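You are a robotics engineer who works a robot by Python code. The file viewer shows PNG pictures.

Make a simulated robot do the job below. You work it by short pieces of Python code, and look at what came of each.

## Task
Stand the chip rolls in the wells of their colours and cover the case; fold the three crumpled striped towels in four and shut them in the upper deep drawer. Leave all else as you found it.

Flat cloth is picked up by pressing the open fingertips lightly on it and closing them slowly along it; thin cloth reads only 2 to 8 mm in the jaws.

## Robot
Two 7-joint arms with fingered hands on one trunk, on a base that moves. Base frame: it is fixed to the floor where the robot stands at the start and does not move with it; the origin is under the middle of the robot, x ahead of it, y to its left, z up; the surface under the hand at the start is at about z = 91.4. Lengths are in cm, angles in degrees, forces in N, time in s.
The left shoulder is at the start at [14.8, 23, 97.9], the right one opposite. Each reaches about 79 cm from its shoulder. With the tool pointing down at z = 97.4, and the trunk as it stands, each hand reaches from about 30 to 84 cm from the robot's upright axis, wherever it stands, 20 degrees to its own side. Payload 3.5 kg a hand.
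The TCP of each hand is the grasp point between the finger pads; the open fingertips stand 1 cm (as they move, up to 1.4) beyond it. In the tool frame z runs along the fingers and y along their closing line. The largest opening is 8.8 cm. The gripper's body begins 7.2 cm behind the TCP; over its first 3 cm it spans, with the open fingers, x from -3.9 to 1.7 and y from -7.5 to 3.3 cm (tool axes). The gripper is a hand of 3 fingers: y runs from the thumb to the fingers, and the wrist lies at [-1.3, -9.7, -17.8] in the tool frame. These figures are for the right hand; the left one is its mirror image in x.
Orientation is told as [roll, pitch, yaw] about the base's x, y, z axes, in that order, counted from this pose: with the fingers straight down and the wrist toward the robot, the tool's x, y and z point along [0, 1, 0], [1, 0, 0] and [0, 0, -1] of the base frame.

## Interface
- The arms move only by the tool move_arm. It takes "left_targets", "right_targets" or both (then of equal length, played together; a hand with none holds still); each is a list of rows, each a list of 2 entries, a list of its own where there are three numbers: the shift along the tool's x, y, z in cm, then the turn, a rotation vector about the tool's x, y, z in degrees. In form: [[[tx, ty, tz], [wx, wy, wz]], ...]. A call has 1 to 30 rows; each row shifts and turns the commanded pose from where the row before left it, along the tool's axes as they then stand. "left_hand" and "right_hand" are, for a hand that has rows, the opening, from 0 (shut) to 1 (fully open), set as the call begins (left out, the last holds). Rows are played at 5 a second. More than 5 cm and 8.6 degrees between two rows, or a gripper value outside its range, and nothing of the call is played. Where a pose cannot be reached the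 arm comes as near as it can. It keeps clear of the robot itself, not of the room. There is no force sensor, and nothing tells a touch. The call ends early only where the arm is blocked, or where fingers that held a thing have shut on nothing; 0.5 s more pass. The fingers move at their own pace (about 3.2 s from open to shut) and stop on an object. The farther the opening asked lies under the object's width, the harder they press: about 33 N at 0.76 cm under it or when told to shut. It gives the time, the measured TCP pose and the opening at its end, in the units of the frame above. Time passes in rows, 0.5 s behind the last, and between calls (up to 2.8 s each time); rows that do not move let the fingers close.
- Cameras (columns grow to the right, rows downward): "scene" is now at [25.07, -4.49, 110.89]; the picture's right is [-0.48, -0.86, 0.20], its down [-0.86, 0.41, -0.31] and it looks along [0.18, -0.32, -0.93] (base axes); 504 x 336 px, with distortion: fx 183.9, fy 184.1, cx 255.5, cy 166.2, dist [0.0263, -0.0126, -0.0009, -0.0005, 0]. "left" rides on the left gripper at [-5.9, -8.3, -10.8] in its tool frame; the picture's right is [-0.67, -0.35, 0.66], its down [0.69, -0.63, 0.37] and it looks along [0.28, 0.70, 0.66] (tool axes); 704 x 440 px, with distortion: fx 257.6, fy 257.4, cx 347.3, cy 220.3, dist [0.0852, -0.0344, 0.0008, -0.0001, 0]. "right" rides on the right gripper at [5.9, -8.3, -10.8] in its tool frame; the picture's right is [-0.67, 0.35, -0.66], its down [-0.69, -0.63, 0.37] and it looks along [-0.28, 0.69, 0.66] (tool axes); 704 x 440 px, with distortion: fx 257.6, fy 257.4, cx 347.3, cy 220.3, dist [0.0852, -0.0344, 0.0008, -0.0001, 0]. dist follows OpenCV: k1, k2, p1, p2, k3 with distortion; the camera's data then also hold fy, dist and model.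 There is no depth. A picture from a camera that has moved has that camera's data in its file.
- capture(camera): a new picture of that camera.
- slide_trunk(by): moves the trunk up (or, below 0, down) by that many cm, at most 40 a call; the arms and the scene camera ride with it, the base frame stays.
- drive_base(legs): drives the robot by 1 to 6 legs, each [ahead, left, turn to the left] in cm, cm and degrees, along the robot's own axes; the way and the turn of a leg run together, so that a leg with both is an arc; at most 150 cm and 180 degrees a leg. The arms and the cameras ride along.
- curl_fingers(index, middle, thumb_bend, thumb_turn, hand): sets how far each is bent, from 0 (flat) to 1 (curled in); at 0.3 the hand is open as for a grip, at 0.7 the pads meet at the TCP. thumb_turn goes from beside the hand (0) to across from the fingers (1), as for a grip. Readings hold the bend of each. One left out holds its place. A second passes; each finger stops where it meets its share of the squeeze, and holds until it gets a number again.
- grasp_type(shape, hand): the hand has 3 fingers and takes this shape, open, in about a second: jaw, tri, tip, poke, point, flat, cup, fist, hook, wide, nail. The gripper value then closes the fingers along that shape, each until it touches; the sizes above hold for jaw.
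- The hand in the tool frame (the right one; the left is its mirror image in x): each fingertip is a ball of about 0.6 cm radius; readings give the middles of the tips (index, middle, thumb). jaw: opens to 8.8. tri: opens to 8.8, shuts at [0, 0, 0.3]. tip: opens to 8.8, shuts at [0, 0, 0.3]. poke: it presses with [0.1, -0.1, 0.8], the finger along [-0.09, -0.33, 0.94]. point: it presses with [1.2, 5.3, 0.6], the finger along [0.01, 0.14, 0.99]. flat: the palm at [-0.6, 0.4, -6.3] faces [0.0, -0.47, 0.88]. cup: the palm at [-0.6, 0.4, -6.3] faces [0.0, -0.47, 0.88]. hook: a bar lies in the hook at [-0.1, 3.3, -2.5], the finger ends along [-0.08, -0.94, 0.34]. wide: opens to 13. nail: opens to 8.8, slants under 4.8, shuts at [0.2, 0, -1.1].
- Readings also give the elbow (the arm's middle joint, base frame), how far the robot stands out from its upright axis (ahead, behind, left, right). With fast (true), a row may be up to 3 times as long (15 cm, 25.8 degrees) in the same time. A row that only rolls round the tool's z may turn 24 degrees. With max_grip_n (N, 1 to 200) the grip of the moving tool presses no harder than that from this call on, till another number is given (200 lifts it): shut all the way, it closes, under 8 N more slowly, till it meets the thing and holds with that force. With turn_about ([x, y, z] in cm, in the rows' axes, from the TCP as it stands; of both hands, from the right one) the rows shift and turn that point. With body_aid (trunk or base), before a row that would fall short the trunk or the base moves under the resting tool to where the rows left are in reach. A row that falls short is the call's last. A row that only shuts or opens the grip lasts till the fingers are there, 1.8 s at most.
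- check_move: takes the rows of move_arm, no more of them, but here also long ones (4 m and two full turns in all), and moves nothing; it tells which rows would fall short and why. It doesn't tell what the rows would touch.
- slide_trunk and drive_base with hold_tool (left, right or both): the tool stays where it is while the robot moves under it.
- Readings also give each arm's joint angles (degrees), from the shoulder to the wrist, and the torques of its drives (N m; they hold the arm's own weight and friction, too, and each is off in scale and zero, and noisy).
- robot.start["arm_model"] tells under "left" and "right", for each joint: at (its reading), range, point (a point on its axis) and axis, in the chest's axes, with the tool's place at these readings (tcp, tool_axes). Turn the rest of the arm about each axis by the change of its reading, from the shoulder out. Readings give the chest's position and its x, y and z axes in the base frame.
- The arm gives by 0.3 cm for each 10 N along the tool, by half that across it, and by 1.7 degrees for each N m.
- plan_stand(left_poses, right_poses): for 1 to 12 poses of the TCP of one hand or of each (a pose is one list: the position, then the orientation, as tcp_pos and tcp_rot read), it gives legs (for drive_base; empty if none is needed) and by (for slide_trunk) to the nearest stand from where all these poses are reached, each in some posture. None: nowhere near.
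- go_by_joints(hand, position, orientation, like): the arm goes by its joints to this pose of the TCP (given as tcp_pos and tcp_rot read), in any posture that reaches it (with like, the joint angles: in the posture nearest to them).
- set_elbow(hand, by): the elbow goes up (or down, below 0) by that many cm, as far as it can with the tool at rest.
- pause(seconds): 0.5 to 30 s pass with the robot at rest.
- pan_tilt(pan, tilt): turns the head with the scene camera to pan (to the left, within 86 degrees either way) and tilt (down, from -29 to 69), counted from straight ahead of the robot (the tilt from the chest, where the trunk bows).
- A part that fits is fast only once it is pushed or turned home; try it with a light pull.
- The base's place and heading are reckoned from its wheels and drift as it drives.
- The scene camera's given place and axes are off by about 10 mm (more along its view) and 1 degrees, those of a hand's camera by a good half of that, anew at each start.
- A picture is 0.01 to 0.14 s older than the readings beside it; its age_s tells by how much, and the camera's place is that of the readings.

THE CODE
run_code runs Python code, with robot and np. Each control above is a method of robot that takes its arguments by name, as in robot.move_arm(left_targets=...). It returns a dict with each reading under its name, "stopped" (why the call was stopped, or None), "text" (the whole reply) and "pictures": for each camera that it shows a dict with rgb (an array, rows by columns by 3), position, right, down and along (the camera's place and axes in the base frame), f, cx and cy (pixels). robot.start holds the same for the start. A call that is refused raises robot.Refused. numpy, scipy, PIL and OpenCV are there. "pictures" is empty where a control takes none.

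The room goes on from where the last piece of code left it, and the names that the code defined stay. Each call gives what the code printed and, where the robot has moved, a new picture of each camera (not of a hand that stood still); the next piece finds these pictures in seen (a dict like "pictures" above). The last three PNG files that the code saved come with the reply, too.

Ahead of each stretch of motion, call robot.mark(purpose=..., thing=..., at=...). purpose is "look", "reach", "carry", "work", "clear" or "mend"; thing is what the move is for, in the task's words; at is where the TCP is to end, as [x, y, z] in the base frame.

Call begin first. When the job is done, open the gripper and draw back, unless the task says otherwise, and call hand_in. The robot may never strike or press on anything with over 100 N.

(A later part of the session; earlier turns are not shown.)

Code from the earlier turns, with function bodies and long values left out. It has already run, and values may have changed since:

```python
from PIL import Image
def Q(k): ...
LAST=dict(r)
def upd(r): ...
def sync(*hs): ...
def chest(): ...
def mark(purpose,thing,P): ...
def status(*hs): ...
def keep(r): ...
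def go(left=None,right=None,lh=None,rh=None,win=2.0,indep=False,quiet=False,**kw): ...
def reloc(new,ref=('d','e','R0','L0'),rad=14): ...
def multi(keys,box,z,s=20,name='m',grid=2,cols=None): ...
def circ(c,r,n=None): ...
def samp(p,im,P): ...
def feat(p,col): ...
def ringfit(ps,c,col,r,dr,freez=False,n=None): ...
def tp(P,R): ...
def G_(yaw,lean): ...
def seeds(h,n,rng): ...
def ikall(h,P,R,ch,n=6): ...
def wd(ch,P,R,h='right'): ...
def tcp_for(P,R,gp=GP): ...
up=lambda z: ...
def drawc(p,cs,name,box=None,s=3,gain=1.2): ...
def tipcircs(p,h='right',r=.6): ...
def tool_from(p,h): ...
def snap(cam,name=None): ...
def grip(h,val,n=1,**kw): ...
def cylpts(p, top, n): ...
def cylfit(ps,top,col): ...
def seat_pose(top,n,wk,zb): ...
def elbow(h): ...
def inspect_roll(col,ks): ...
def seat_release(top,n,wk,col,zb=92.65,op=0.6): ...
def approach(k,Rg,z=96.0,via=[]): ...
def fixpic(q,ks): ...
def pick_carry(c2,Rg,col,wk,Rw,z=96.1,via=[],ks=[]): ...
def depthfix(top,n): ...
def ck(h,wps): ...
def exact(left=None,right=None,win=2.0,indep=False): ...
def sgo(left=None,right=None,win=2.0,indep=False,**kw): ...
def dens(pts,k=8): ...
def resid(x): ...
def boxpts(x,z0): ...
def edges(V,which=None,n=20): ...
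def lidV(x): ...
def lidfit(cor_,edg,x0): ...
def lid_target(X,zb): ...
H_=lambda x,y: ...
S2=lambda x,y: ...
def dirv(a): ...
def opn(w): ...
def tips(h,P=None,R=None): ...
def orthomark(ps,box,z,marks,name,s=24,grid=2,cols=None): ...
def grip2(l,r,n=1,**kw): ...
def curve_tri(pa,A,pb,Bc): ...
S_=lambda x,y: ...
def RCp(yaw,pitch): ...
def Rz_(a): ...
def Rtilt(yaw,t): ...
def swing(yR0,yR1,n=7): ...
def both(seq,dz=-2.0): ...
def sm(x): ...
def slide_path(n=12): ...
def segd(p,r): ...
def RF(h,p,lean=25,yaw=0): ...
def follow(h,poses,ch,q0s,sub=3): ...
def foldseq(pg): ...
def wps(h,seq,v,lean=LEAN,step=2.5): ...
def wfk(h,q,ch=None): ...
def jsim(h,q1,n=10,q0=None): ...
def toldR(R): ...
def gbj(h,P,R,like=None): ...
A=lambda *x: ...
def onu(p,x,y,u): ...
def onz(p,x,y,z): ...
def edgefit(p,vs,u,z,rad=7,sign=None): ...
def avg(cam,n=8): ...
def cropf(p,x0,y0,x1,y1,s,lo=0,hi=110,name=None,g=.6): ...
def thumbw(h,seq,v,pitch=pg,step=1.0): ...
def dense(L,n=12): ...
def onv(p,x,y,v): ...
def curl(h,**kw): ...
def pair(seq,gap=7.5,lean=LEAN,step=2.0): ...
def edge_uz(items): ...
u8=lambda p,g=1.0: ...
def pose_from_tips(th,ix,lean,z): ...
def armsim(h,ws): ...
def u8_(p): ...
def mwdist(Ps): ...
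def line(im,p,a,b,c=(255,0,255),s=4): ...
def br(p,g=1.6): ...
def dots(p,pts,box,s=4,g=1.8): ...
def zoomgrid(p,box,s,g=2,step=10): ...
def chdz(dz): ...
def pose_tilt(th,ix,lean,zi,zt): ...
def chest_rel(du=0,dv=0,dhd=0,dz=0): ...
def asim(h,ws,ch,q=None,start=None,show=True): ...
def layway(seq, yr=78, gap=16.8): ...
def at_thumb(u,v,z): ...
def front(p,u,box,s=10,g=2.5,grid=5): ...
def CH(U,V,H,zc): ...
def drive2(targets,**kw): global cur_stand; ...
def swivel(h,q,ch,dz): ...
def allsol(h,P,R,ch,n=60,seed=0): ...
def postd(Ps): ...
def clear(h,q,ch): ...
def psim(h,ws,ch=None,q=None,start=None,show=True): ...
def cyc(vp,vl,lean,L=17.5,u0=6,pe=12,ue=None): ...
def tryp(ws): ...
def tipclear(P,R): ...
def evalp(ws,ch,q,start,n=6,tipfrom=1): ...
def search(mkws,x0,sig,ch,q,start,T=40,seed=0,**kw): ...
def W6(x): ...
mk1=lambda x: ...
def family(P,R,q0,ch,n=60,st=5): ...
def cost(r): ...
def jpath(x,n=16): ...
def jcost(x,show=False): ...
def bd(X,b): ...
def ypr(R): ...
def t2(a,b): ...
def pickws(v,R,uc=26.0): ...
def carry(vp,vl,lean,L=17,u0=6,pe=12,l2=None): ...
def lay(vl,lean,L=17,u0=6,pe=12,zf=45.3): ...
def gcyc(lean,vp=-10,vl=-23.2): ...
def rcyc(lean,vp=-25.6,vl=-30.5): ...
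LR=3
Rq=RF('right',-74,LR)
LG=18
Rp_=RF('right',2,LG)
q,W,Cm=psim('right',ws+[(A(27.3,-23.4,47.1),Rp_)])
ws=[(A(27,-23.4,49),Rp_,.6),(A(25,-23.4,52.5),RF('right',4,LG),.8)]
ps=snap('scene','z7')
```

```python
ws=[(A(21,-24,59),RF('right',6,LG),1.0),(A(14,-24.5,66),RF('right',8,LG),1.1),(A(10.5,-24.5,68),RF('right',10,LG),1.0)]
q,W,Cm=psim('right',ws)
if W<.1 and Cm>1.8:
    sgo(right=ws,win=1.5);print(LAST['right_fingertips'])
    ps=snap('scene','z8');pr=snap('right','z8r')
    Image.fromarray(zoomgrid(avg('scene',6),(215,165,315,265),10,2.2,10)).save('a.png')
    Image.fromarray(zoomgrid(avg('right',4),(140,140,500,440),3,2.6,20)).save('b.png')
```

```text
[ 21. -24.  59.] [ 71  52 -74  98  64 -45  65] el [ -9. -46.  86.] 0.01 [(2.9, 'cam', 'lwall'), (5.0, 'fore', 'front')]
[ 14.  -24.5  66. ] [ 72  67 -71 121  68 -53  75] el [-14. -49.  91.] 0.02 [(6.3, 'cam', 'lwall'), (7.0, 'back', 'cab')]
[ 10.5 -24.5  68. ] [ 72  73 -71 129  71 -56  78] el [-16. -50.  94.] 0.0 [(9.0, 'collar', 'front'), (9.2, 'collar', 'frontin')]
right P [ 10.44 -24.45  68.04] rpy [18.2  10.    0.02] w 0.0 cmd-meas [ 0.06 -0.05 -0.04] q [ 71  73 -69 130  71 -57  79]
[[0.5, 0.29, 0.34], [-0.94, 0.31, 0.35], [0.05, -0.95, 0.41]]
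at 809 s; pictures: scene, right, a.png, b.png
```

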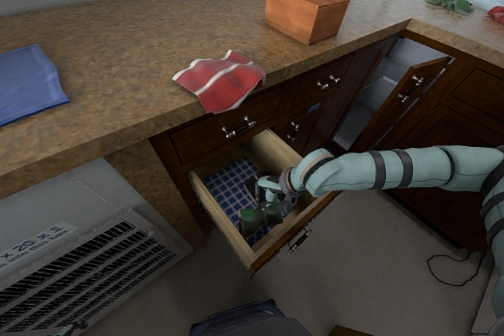

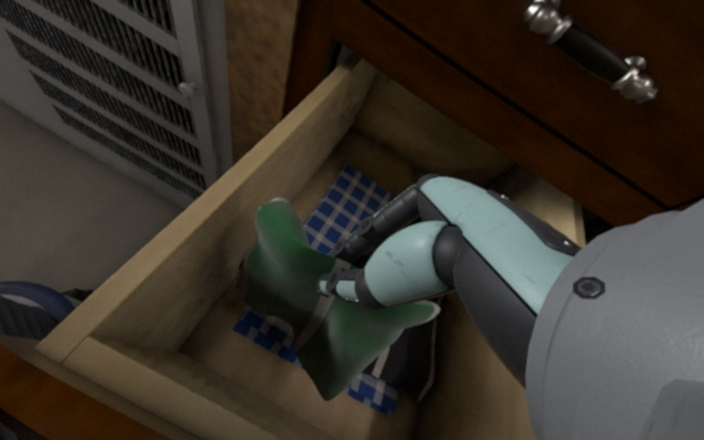

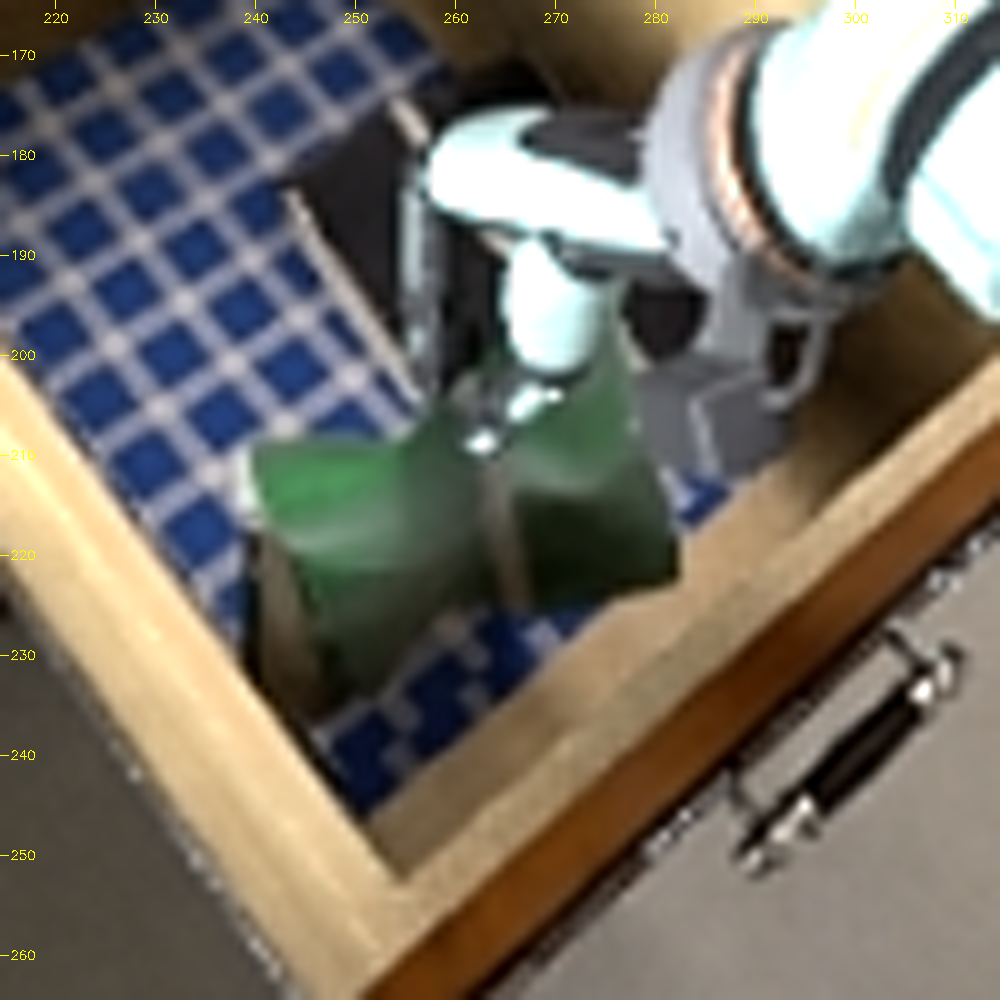

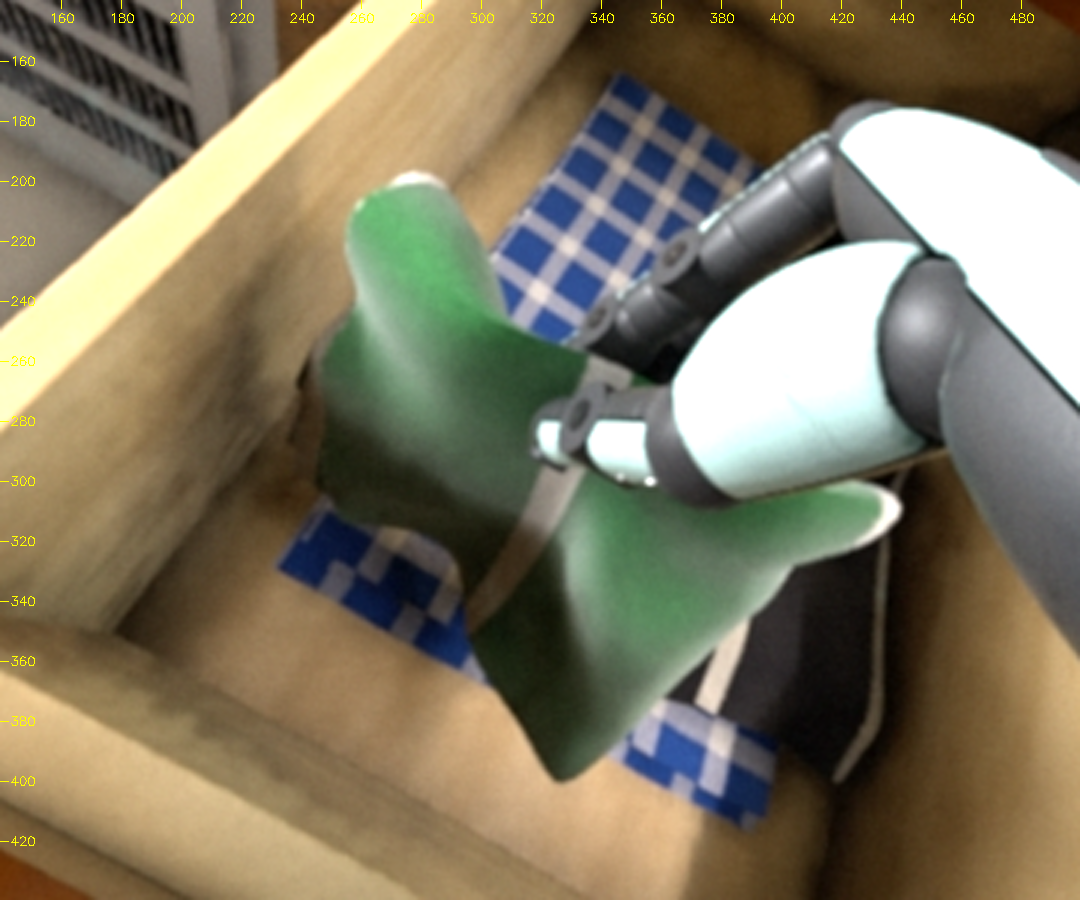

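```python
s_,h_=Q('z8'),Q('z8r')
print('right corner',t2((282.5,222),(327,400)),'stripe end',t2((266.5,225),(296,348)),'left corner',t2((250,235),(247,302)),'left ear',t2((239,211),(279,198)),'right ear',t2((276,193),(438,310)))
print('inner',t2((244,235),(238,282)),t2((238.5,230),(240,265)))
Image.fromarray(zoomgrid(avg('right',6),(220,225,310,345),9,4.5,10)).save('b.png')
Image.fromarray(zoomgrid(avg('scene',8),(228,200,278,250),20,4.0,5)).save('a.png')
```

```text
right corner (array([  5.08, -31.42,  53.44]), 0.03) stripe end (array([  7.46, -26.36,  53.98]), 0.08) left corner (array([  8.42, -19.96,  54.68]), 0.15) left ear (array([ 12.6 , -18.84,  67.93]), 0.05) right ear (array([  8.85, -27.5 ,  73.89]), 0.14)
inner (array([  9.33, -18.28,  55.92]), 0.13) (array([ 10.9 , -17.63,  56.99]), 0.29)
at 809 s; pictures: b.png, a.png
```

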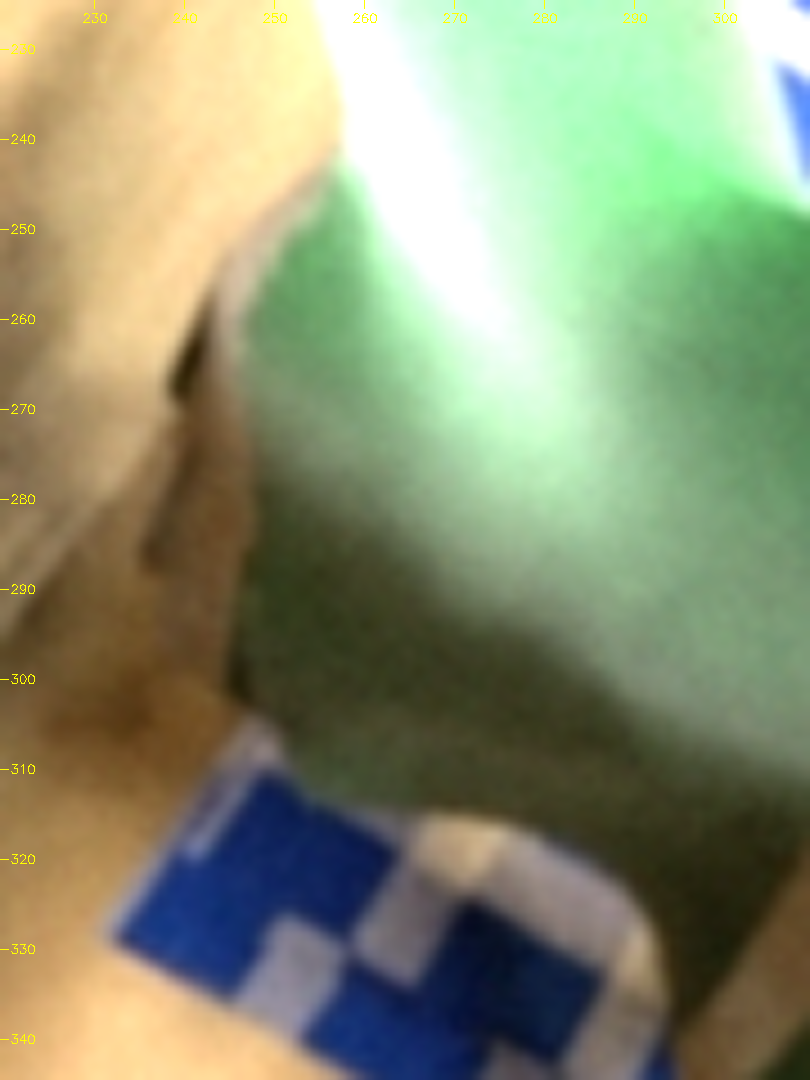

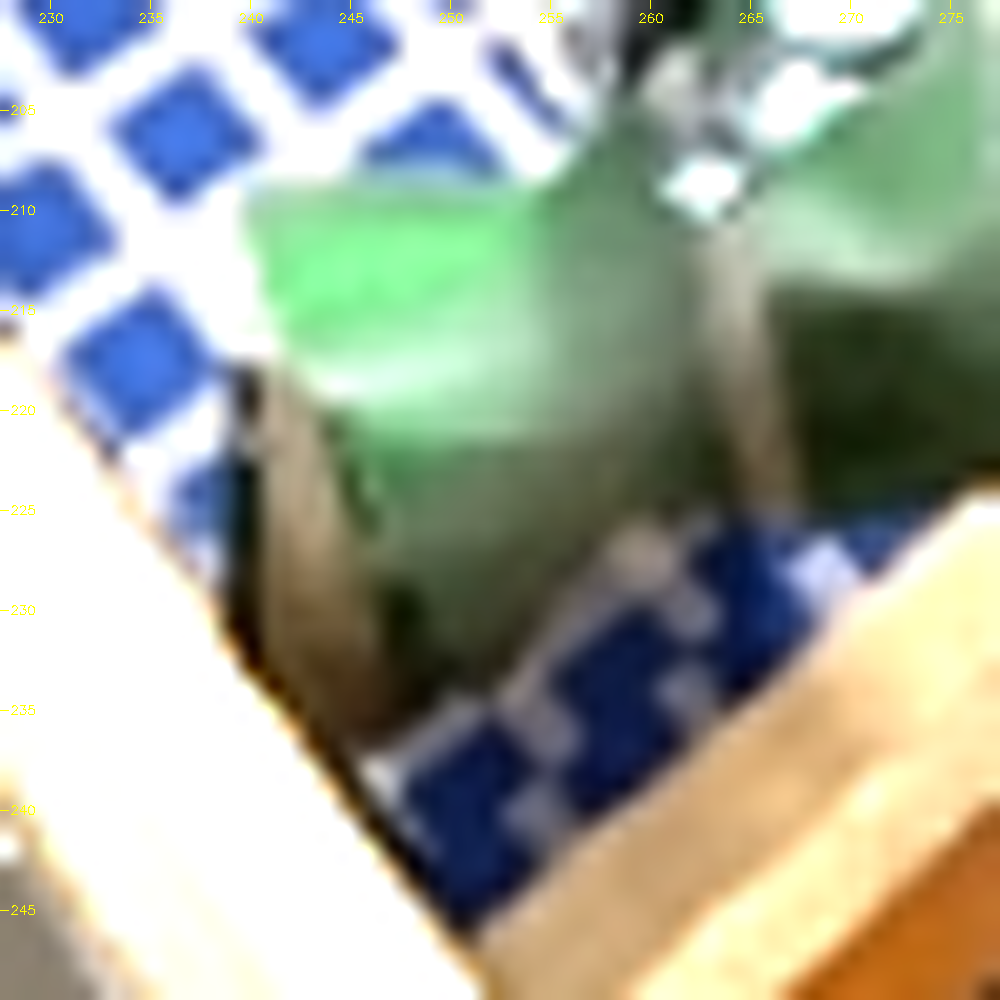

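```python
vl=-24.4
LY=[(A(8.8,vl,63.8),RF('right',15,LG),1.2),(A(16.8,vl,59.2),RF('right',15,LG),1.1),(A(22,vl,53),RF('right',15,LG),1.1),(A(26,vl,48.0),RF('right',14,LG),1.0)]
q,W,Cm=psim('right',LY)
if W<.1 and Cm>1.8:
    sgo(right=LY[:2],win=1.5,quiet=True);snap('right','z9a');snap('scene','z9s')
    sgo(right=LY[2:],win=1.5)
    print(np.round(elbow('right'),1),clear('right',LAST['right_joint angles'],chest())[:2])
    ps=snap('scene','z9');pr=snap('right','z9r')
    Image.fromarray(zoomgrid(ps,(190,140,330,270),7,2.2,10)).save('a.png')
    Image.fromarray(zoomgrid(pr,(0,140,500,440),2,3.2,20)).save('b.png')
    Image.fromarray(zoomgrid(Q('z9a'),(80,140,480,440),3,2.8,20)).save('c.png')
```

```text
[  8.8 -24.4  63.8] [ 68  70 -73 125  70 -57  77] el [-16. -50.  91.] 0.01 [(5.5, 'collar', 'front'), (5.9, 'back', 'frontin')]
[ 16.8 -24.4  59.2] [ 71  56 -74 103  75 -53  66] el [-10. -47.  87.] 0.03 [(5.6, 'collar', 'front'), (5.8, 'collar', 'frontin')]
[ 22.  -24.4  53. ] [ 71  43 -75  80  78 -46  51] el [ -7. -42.  84.] 0.03 [(3.8, 'cam', 'lwall'), (6.0, 'fore', 'front')]
[ 26.  -24.4  48. ] [ 71  30 -74  57  86 -41  32] el [ -4. -37.  81.] 0.03 [(3.7, 'cam', 'lwall'), (5.8, 'fore', 'front')]
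right P [ 25.96 -24.3   48.02] rpy [18.2  14.   -0.08] w 0.0 cmd-meas [ 0.04 -0.1  -0.02] q [ 71  31 -74  59  84 -41  35]
[ -3.8 -37.7  80.8] [(3.5, 'cam', 'lwall'), (4.3, 'fore', 'front')]
at 816 s; pictures: scene, right, a.png, b.png, c.png
```

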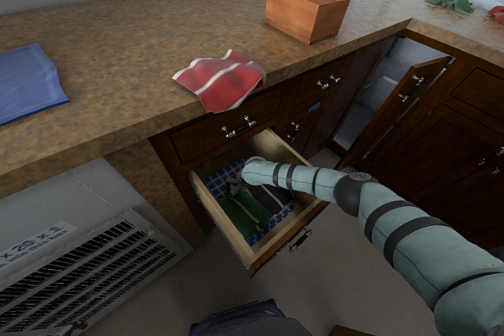

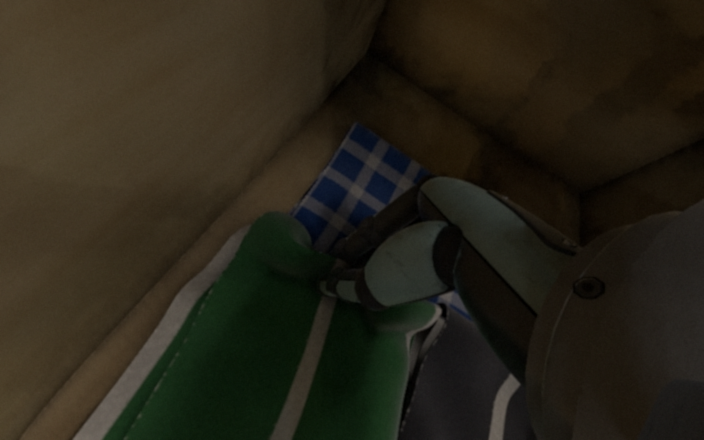

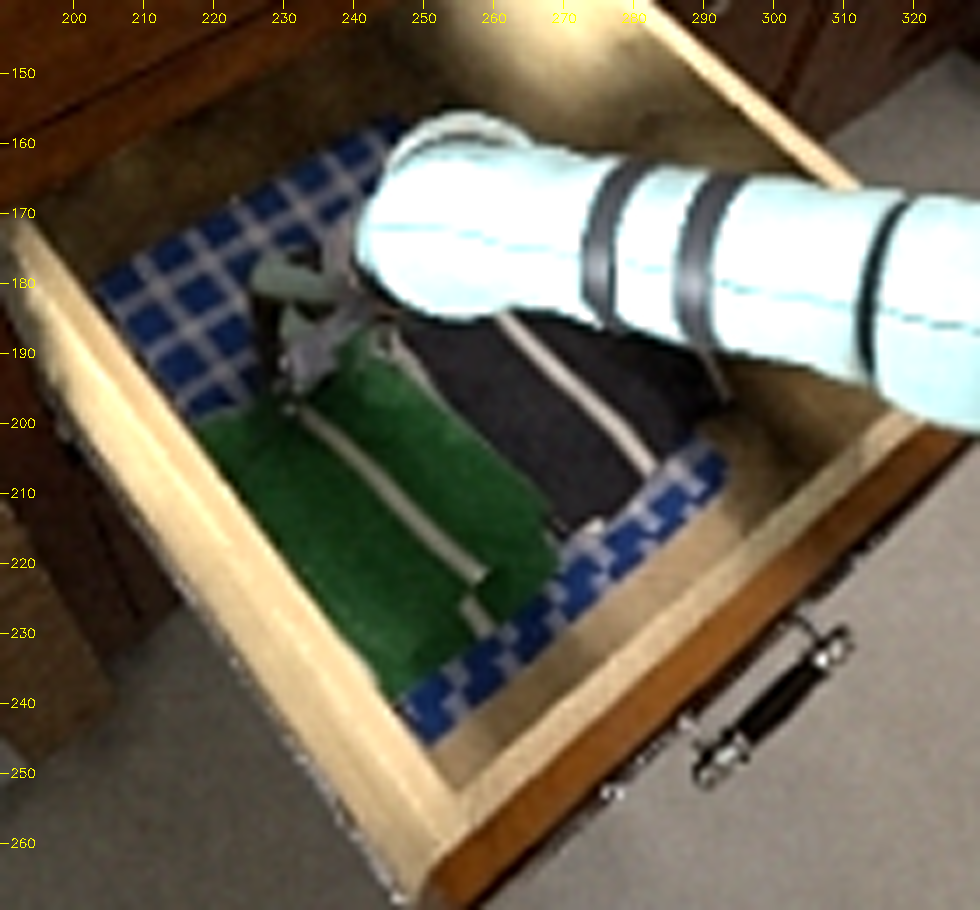

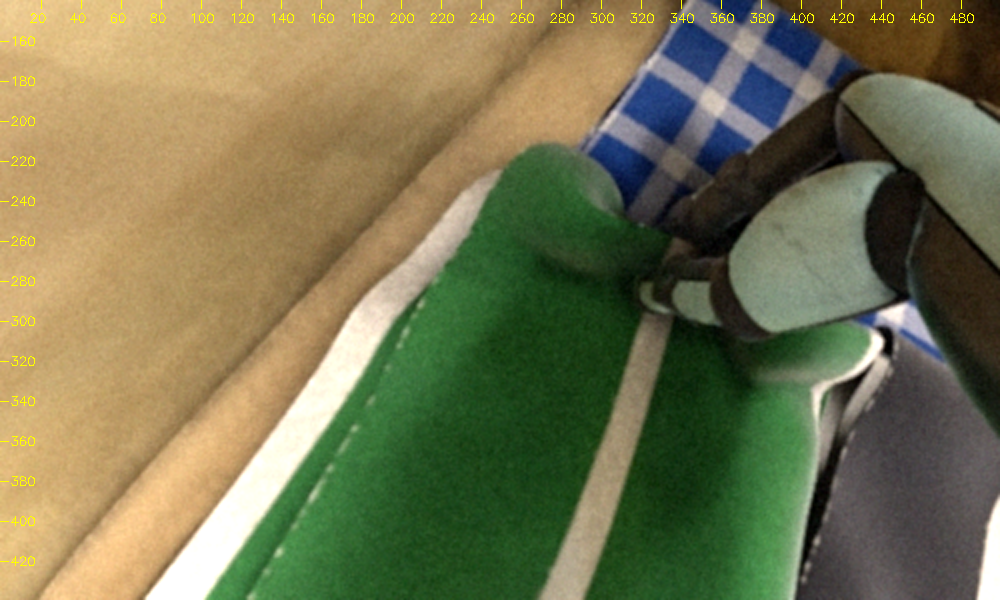

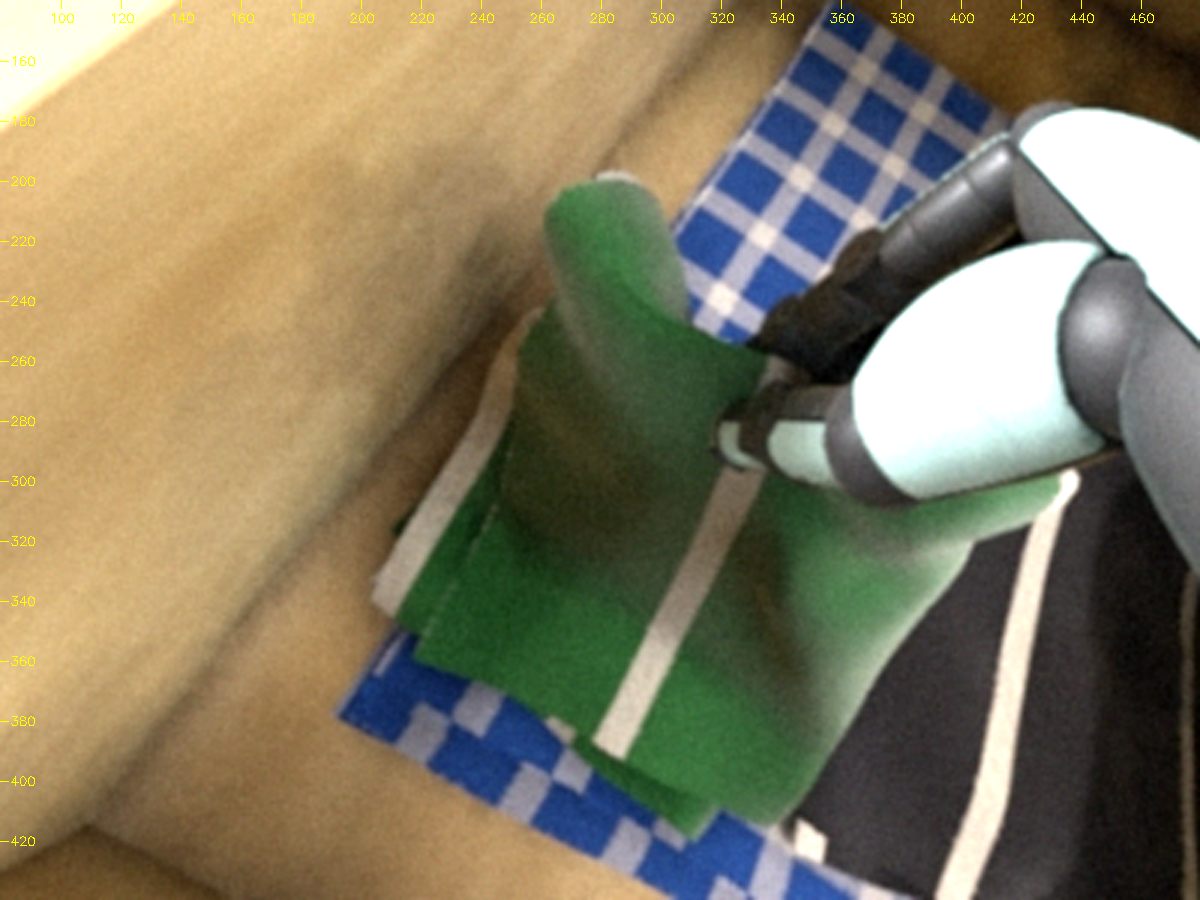

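```python
mark('clear','green striped towel',A(26,vl,54))
REL=[(A(28.0,vl,48.9),RF('right',12,LG),.3)];UPW=[(A(26.5,vl,54),RF('right',10,LG),1.3)]
psim('right',REL+UPW)
sgo(right=REL,rh=opn(4.4),win=1.0,quiet=True);snap('right','za0')
sgo(right=UPW,win=1.0)
ps=snap('scene','za');pr=snap('right','zar')
Image.fromarray(zoomgrid(ps,(190,140,330,270),7,2.2,10)).save('a.png')
Image.fromarray(zoomgrid(pr,(0,140,500,440),2,3.2,20)).save('b.png')
Image.fromarray(zoomgrid(Q('za0'),(0,140,500,440),2,3.2,20)).save('c.png')
```

```text
[ 28.  -24.4  48.9] [ 72  28 -72  53  87 -40  29] el [ -3. -36.  81.] 0.01 [(3.8, 'cam', 'lwall'), (4.2, 'fore', 'front')]
[ 26.5 -24.4  54. ] [ 73  39 -74  73  79 -43  45] el [ -5. -41.  84.] 0.03 [(3.6, 'collar', 'cab'), (3.8, 'cam', 'lwall')]
right P [ 26.4  -24.38  54.06] rpy [18.   10.   -0.08] w 4.32 cmd-meas [ 0.1  -0.02 -0.06] q [ 74  40 -75  75  78 -42  48]
at 820 s; pictures: scene, right, a.png, b.png, c.png
```

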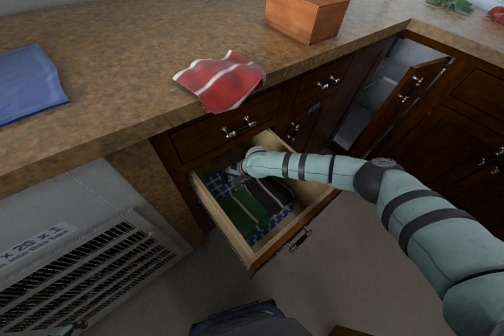

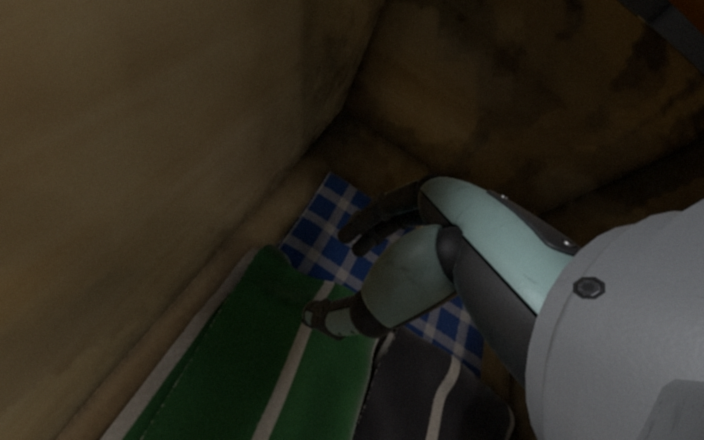

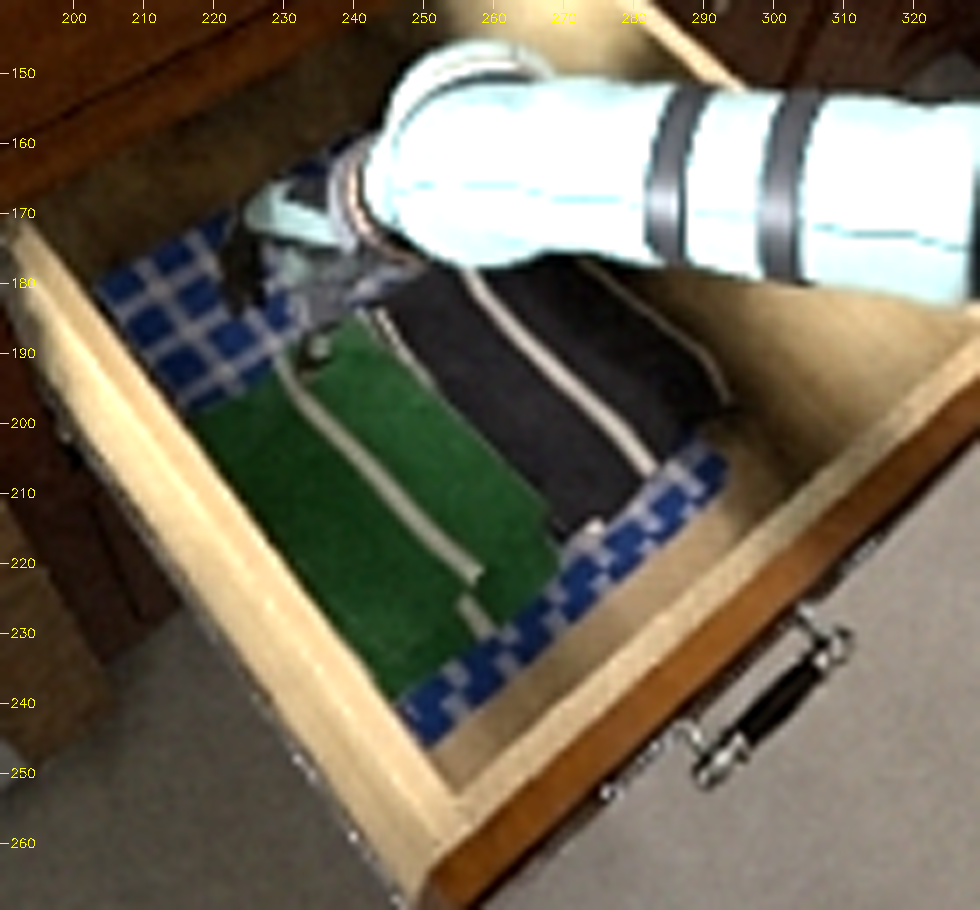

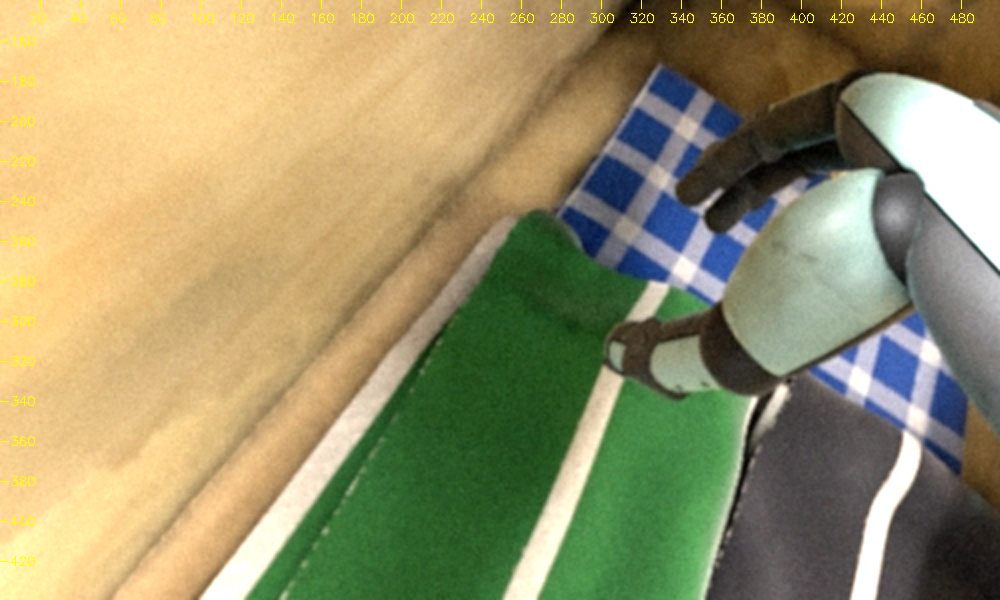

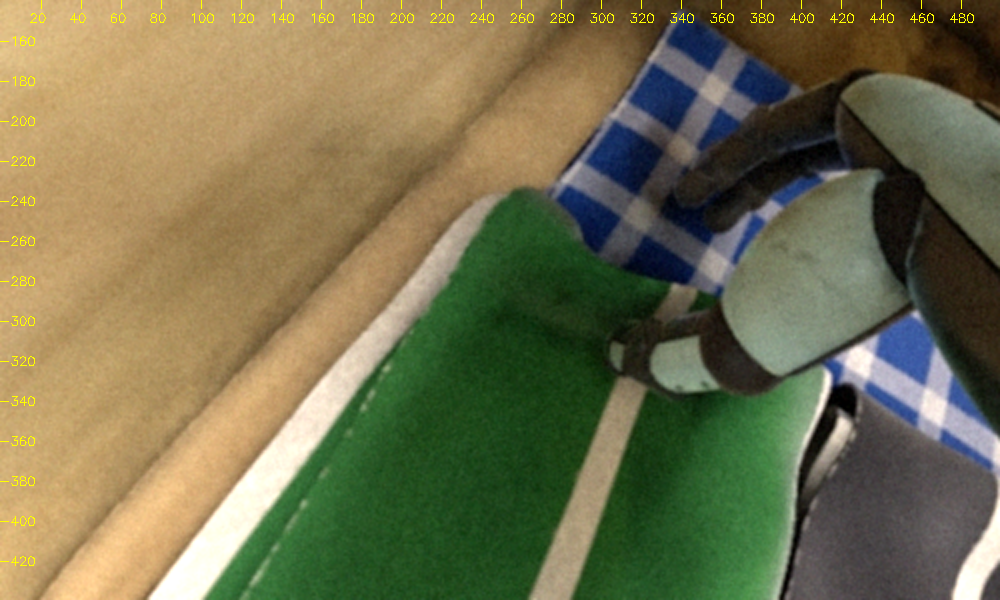

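```python
OUT=[(A(17.5,-25.5,65),RF('right',0,15),3)]
ws=[(A(18,-28,79),RF('right',-45,LR),3.5),(A(20.5,-29.3,89.5),Rq,3)]
q,W,Cm=psim('right',OUT+ws)
mark('reach','red striped towel',ws[-1][0])
if W<.1 and Cm>2:
    sgo(right=OUT,win=2.5,quiet=True);pr0=snap('right','zb0')
    sgo(right=ws,win=3)
    ps=snap('scene','zb');pr=snap('right','zbr')
    orthomark([br(pr0,2.8),br(ps,2.4)],(4,34,-48,-12),46.6,[],'a',s=20,grid=2)
    Image.fromarray(zoomgrid(avg('right',4),(160,140,480,400),4,2.0,20)).save('b.png')
    Image.fromarray(zoomgrid(ps,(160,30,290,130),8,1.6,10)).save('c.png')
```

```text
[ 17.5 -25.5  65. ] [ 68  64 -68 116  57 -50  74] el [-14. -49.  89.] 0.0 [(3.9, 'back', 'cab'), (4.3, 'cam', 'lwall')]
[ 18. -28.  79.] [ 42  68 -43 137  -4 -51  95] el [-23. -49.  86.] 0.0 [(8.4, 'back', 'hndl'), (9.2, 'collar', 'front')]
[ 20.5 -29.3  89.5] [ 34  56 -28 132 -43 -36 108] el [-24. -46.  80.] 0.0 [(10.0, 'up', 'post'), (12.1, 'wr', 'front')]
right P [ 20.43 -29.28  89.53] rpy [  3.7  -73.8   -0.88] w 4.32 cmd-meas [ 0.07 -0.02 -0.03] q [ 35  57 -29 133 -41 -39 109]
at 825 s; pictures: scene, right, a.png, b.png, c.png
```

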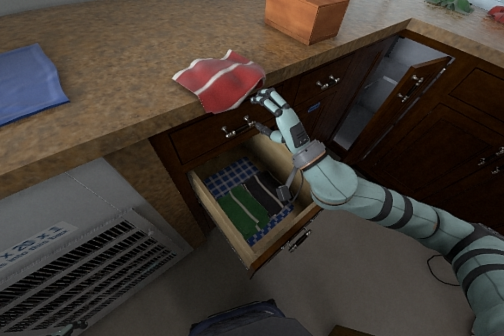

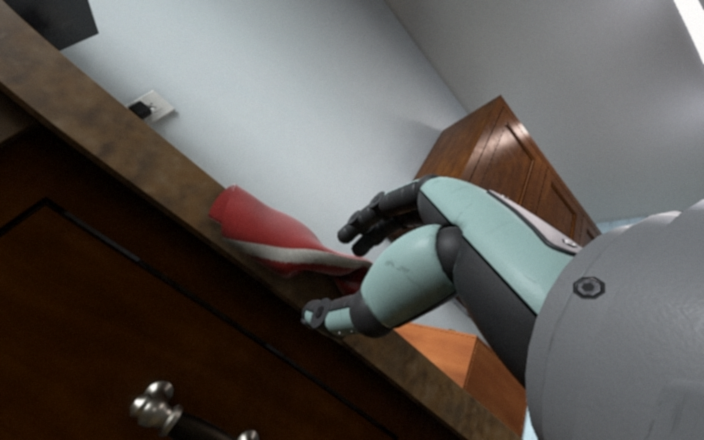

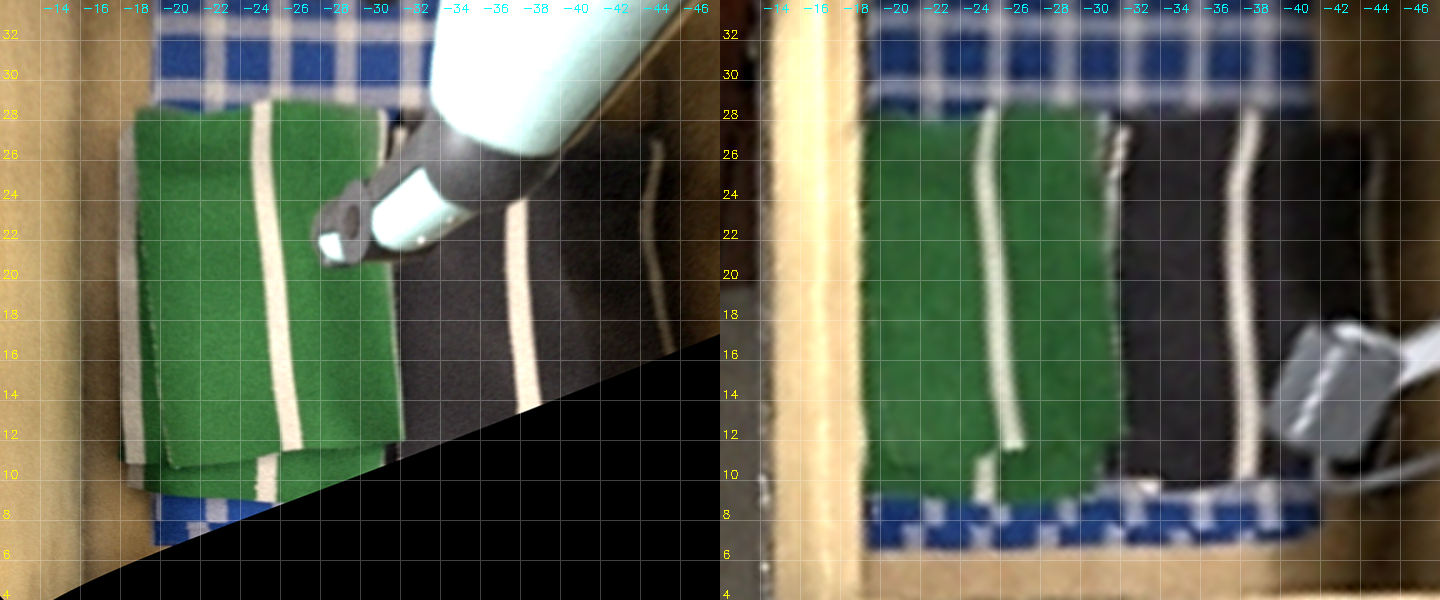

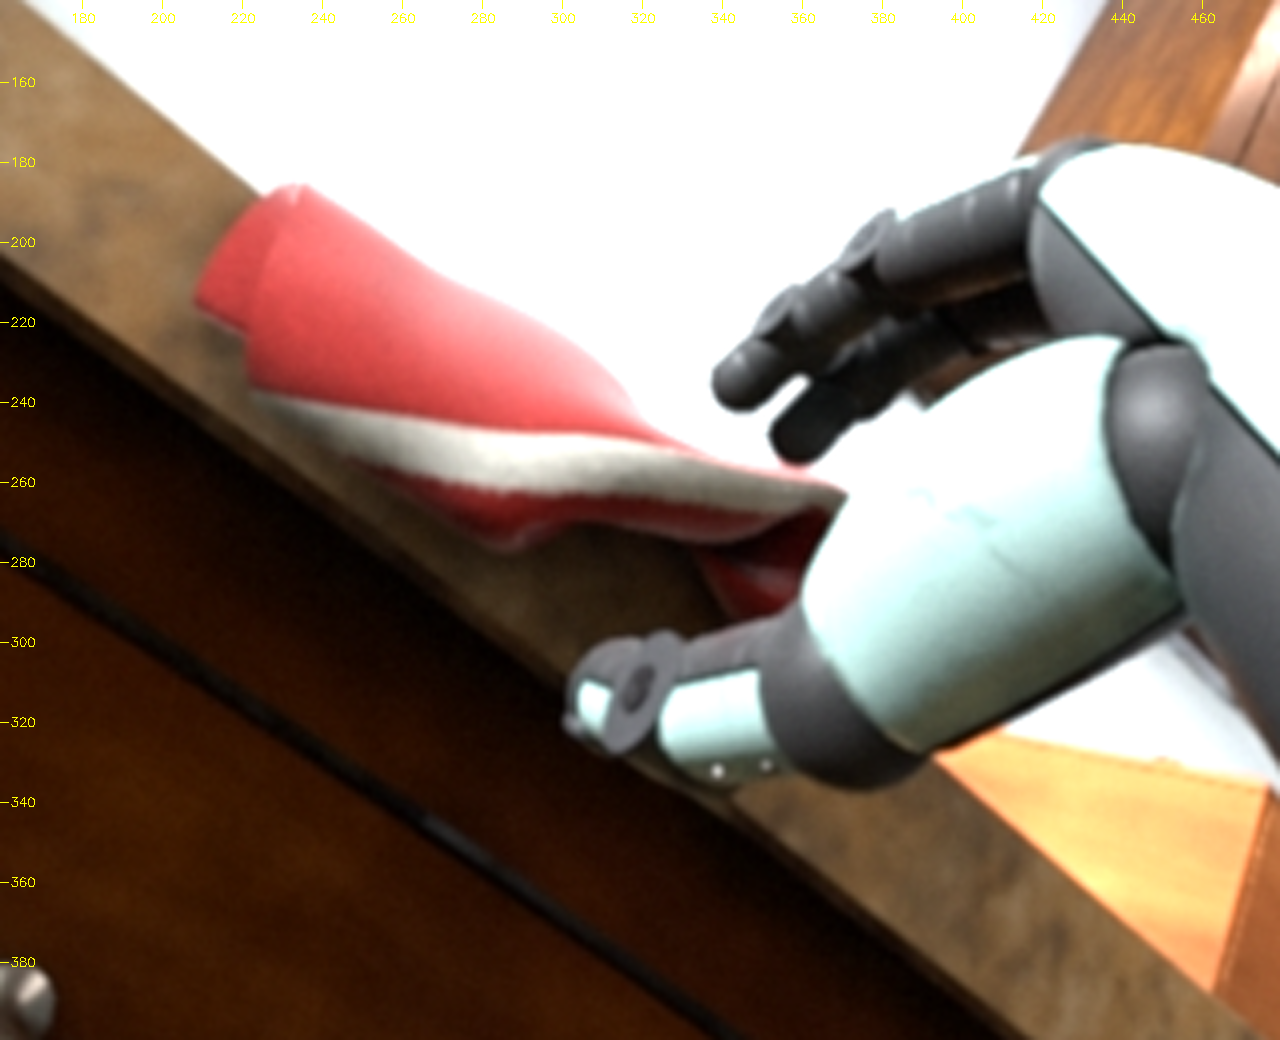

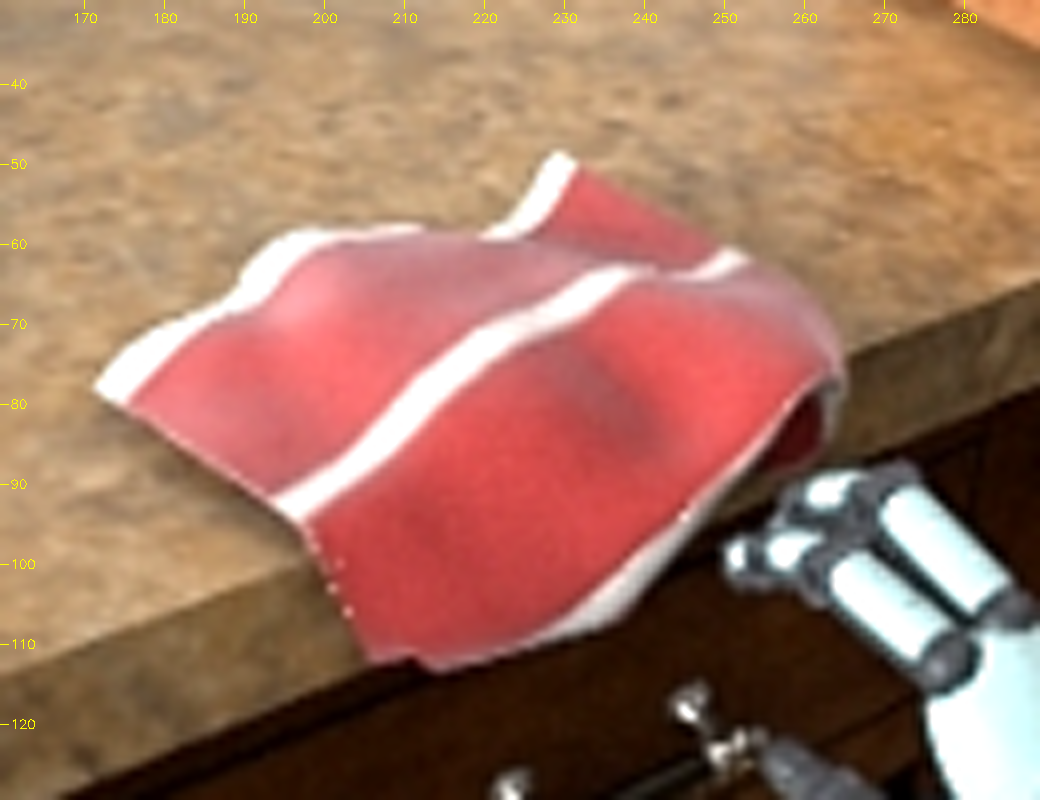

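```python
status()
s_,h_=Q('zb'),Q('zbr')
def best(a,bs):
    r=[(t2(a,b)[1],b,t2(a,b)[0]) for b in bs];print(a,min(r,key=lambda x:x[0]))
top=[(x,np.interp(x,[230,280,320,350,368],[240,248,250,258,263])) for x in range(230,369,3)]
for a in((231,106),(238,100),(244,94),(251,87),(258,80)):best(a,top)
print('left inner',t2((206,112),(209,214)),'left outer',t2((214,113),(222,237)))
for xy in((288,277),(305,270),(335,275),(345,292)):print(xy,[onu(h_,*xy,u).tolist() for u in(25.5,27,28.3)])
```

```text
left P [11.92 21.07 60.45] rpy [ -9.9   -9.9  -25.08] w 3.99 cmd-meas [0.   0.   0.03] q [-41  41  -1 142  16 -31  45]
right P [ 20.41 -29.37  89.38] rpy [  4.04 -73.88  -1.22] w 4.32 cmd-meas [0.09 0.07 0.12] q [ 35  57 -29 133 -41 -39 109]
(231, 106) (0.04, (275, np.float64(247.2)), array([ 25.38, -26.08,  89.38]))
(238, 100) (0.01, (302, np.float64(249.1)), array([ 25.03, -27.66,  90.43]))
(244, 94) (0.03, (323, np.float64(250.8)), array([ 24.9 , -29.08,  91.37]))
(251, 87) (0.06, (344, np.float64(256.4)), array([ 25.01, -30.9 ,  92.25]))
(258, 80) (0.02, (365, np.float64(262.1666666666667)), array([ 25.08, -32.8 ,  93.14]))
left inner (array([ 27.24, -21.16,  88.78]), 0.04) left outer (array([ 26.99, -22.85,  87.98]), 0.02)
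(288, 277) [[25.5, -28.18, 88.29], [27.0, -28.54, 88.58], [28.3, -28.86, 88.84]]
(305, 270) [[25.5, -28.93, 89.47], [27.0, -29.35, 89.85], [28.3, -29.72, 90.19]]
(335, 275) [[25.5, -31.24, 90.68], [27.0, -31.84, 91.17], [28.3, -32.37, 91.59]]
(345, 292) [[25.5, -32.78, 90.14], [27.0, -33.5, 90.58], [28.3, -34.13, 90.96]]
at 825 s; pictures: none, as the robot has not moved
```

```python
vp=-29.7
ws=[(A(23.5,vp,91.5),Rq,1.0),(A(27.1,vp,91.7),Rq,.7)]
psim('right',ws)
mark('reach','red striped towel',ws[-1][0])
sgo(right=ws,rh=opn(5.2),win=1.0);print(np.round(tips('right'),2))
ps=snap('scene','zc');pr=snap('right','zcr')
Image.fromarray(dots(ps,tips('right'),(160,30,290,130),8,1.6)).save('a.png')
Image.fromarray(dots(pr,tips('right'),(150,100,480,400),3,2.0)).save('b.png')
```

```text
[ 23.5 -29.7  91.5] [ 43  56 -30 128 -36 -38 107] el [-20. -46.  81.] 0.01 [(9.2, 'back', 'slab'), (11.3, 'up', 'post')]
[ 27.1 -29.7  91.7] [ 49  53 -33 121 -36 -36 106] el [-17. -46.  81.] 0.01 [(5.8, 'back', 'slab'), (10.1, 'back', 'cab')]
right P [ 27.05 -29.7   91.77] rpy [  3.9  -73.9   -0.98] w 5.15 cmd-meas [ 0.05  0.   -0.07] q [ 49  53 -33 122 -34 -37 105]
[[ 28.31 -29.18  94.63]
 [ 28.44 -30.57  94.75]
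 [ 26.45 -29.67  88.58]]
at 827 s; pictures: scene, right, a.png, b.png
```

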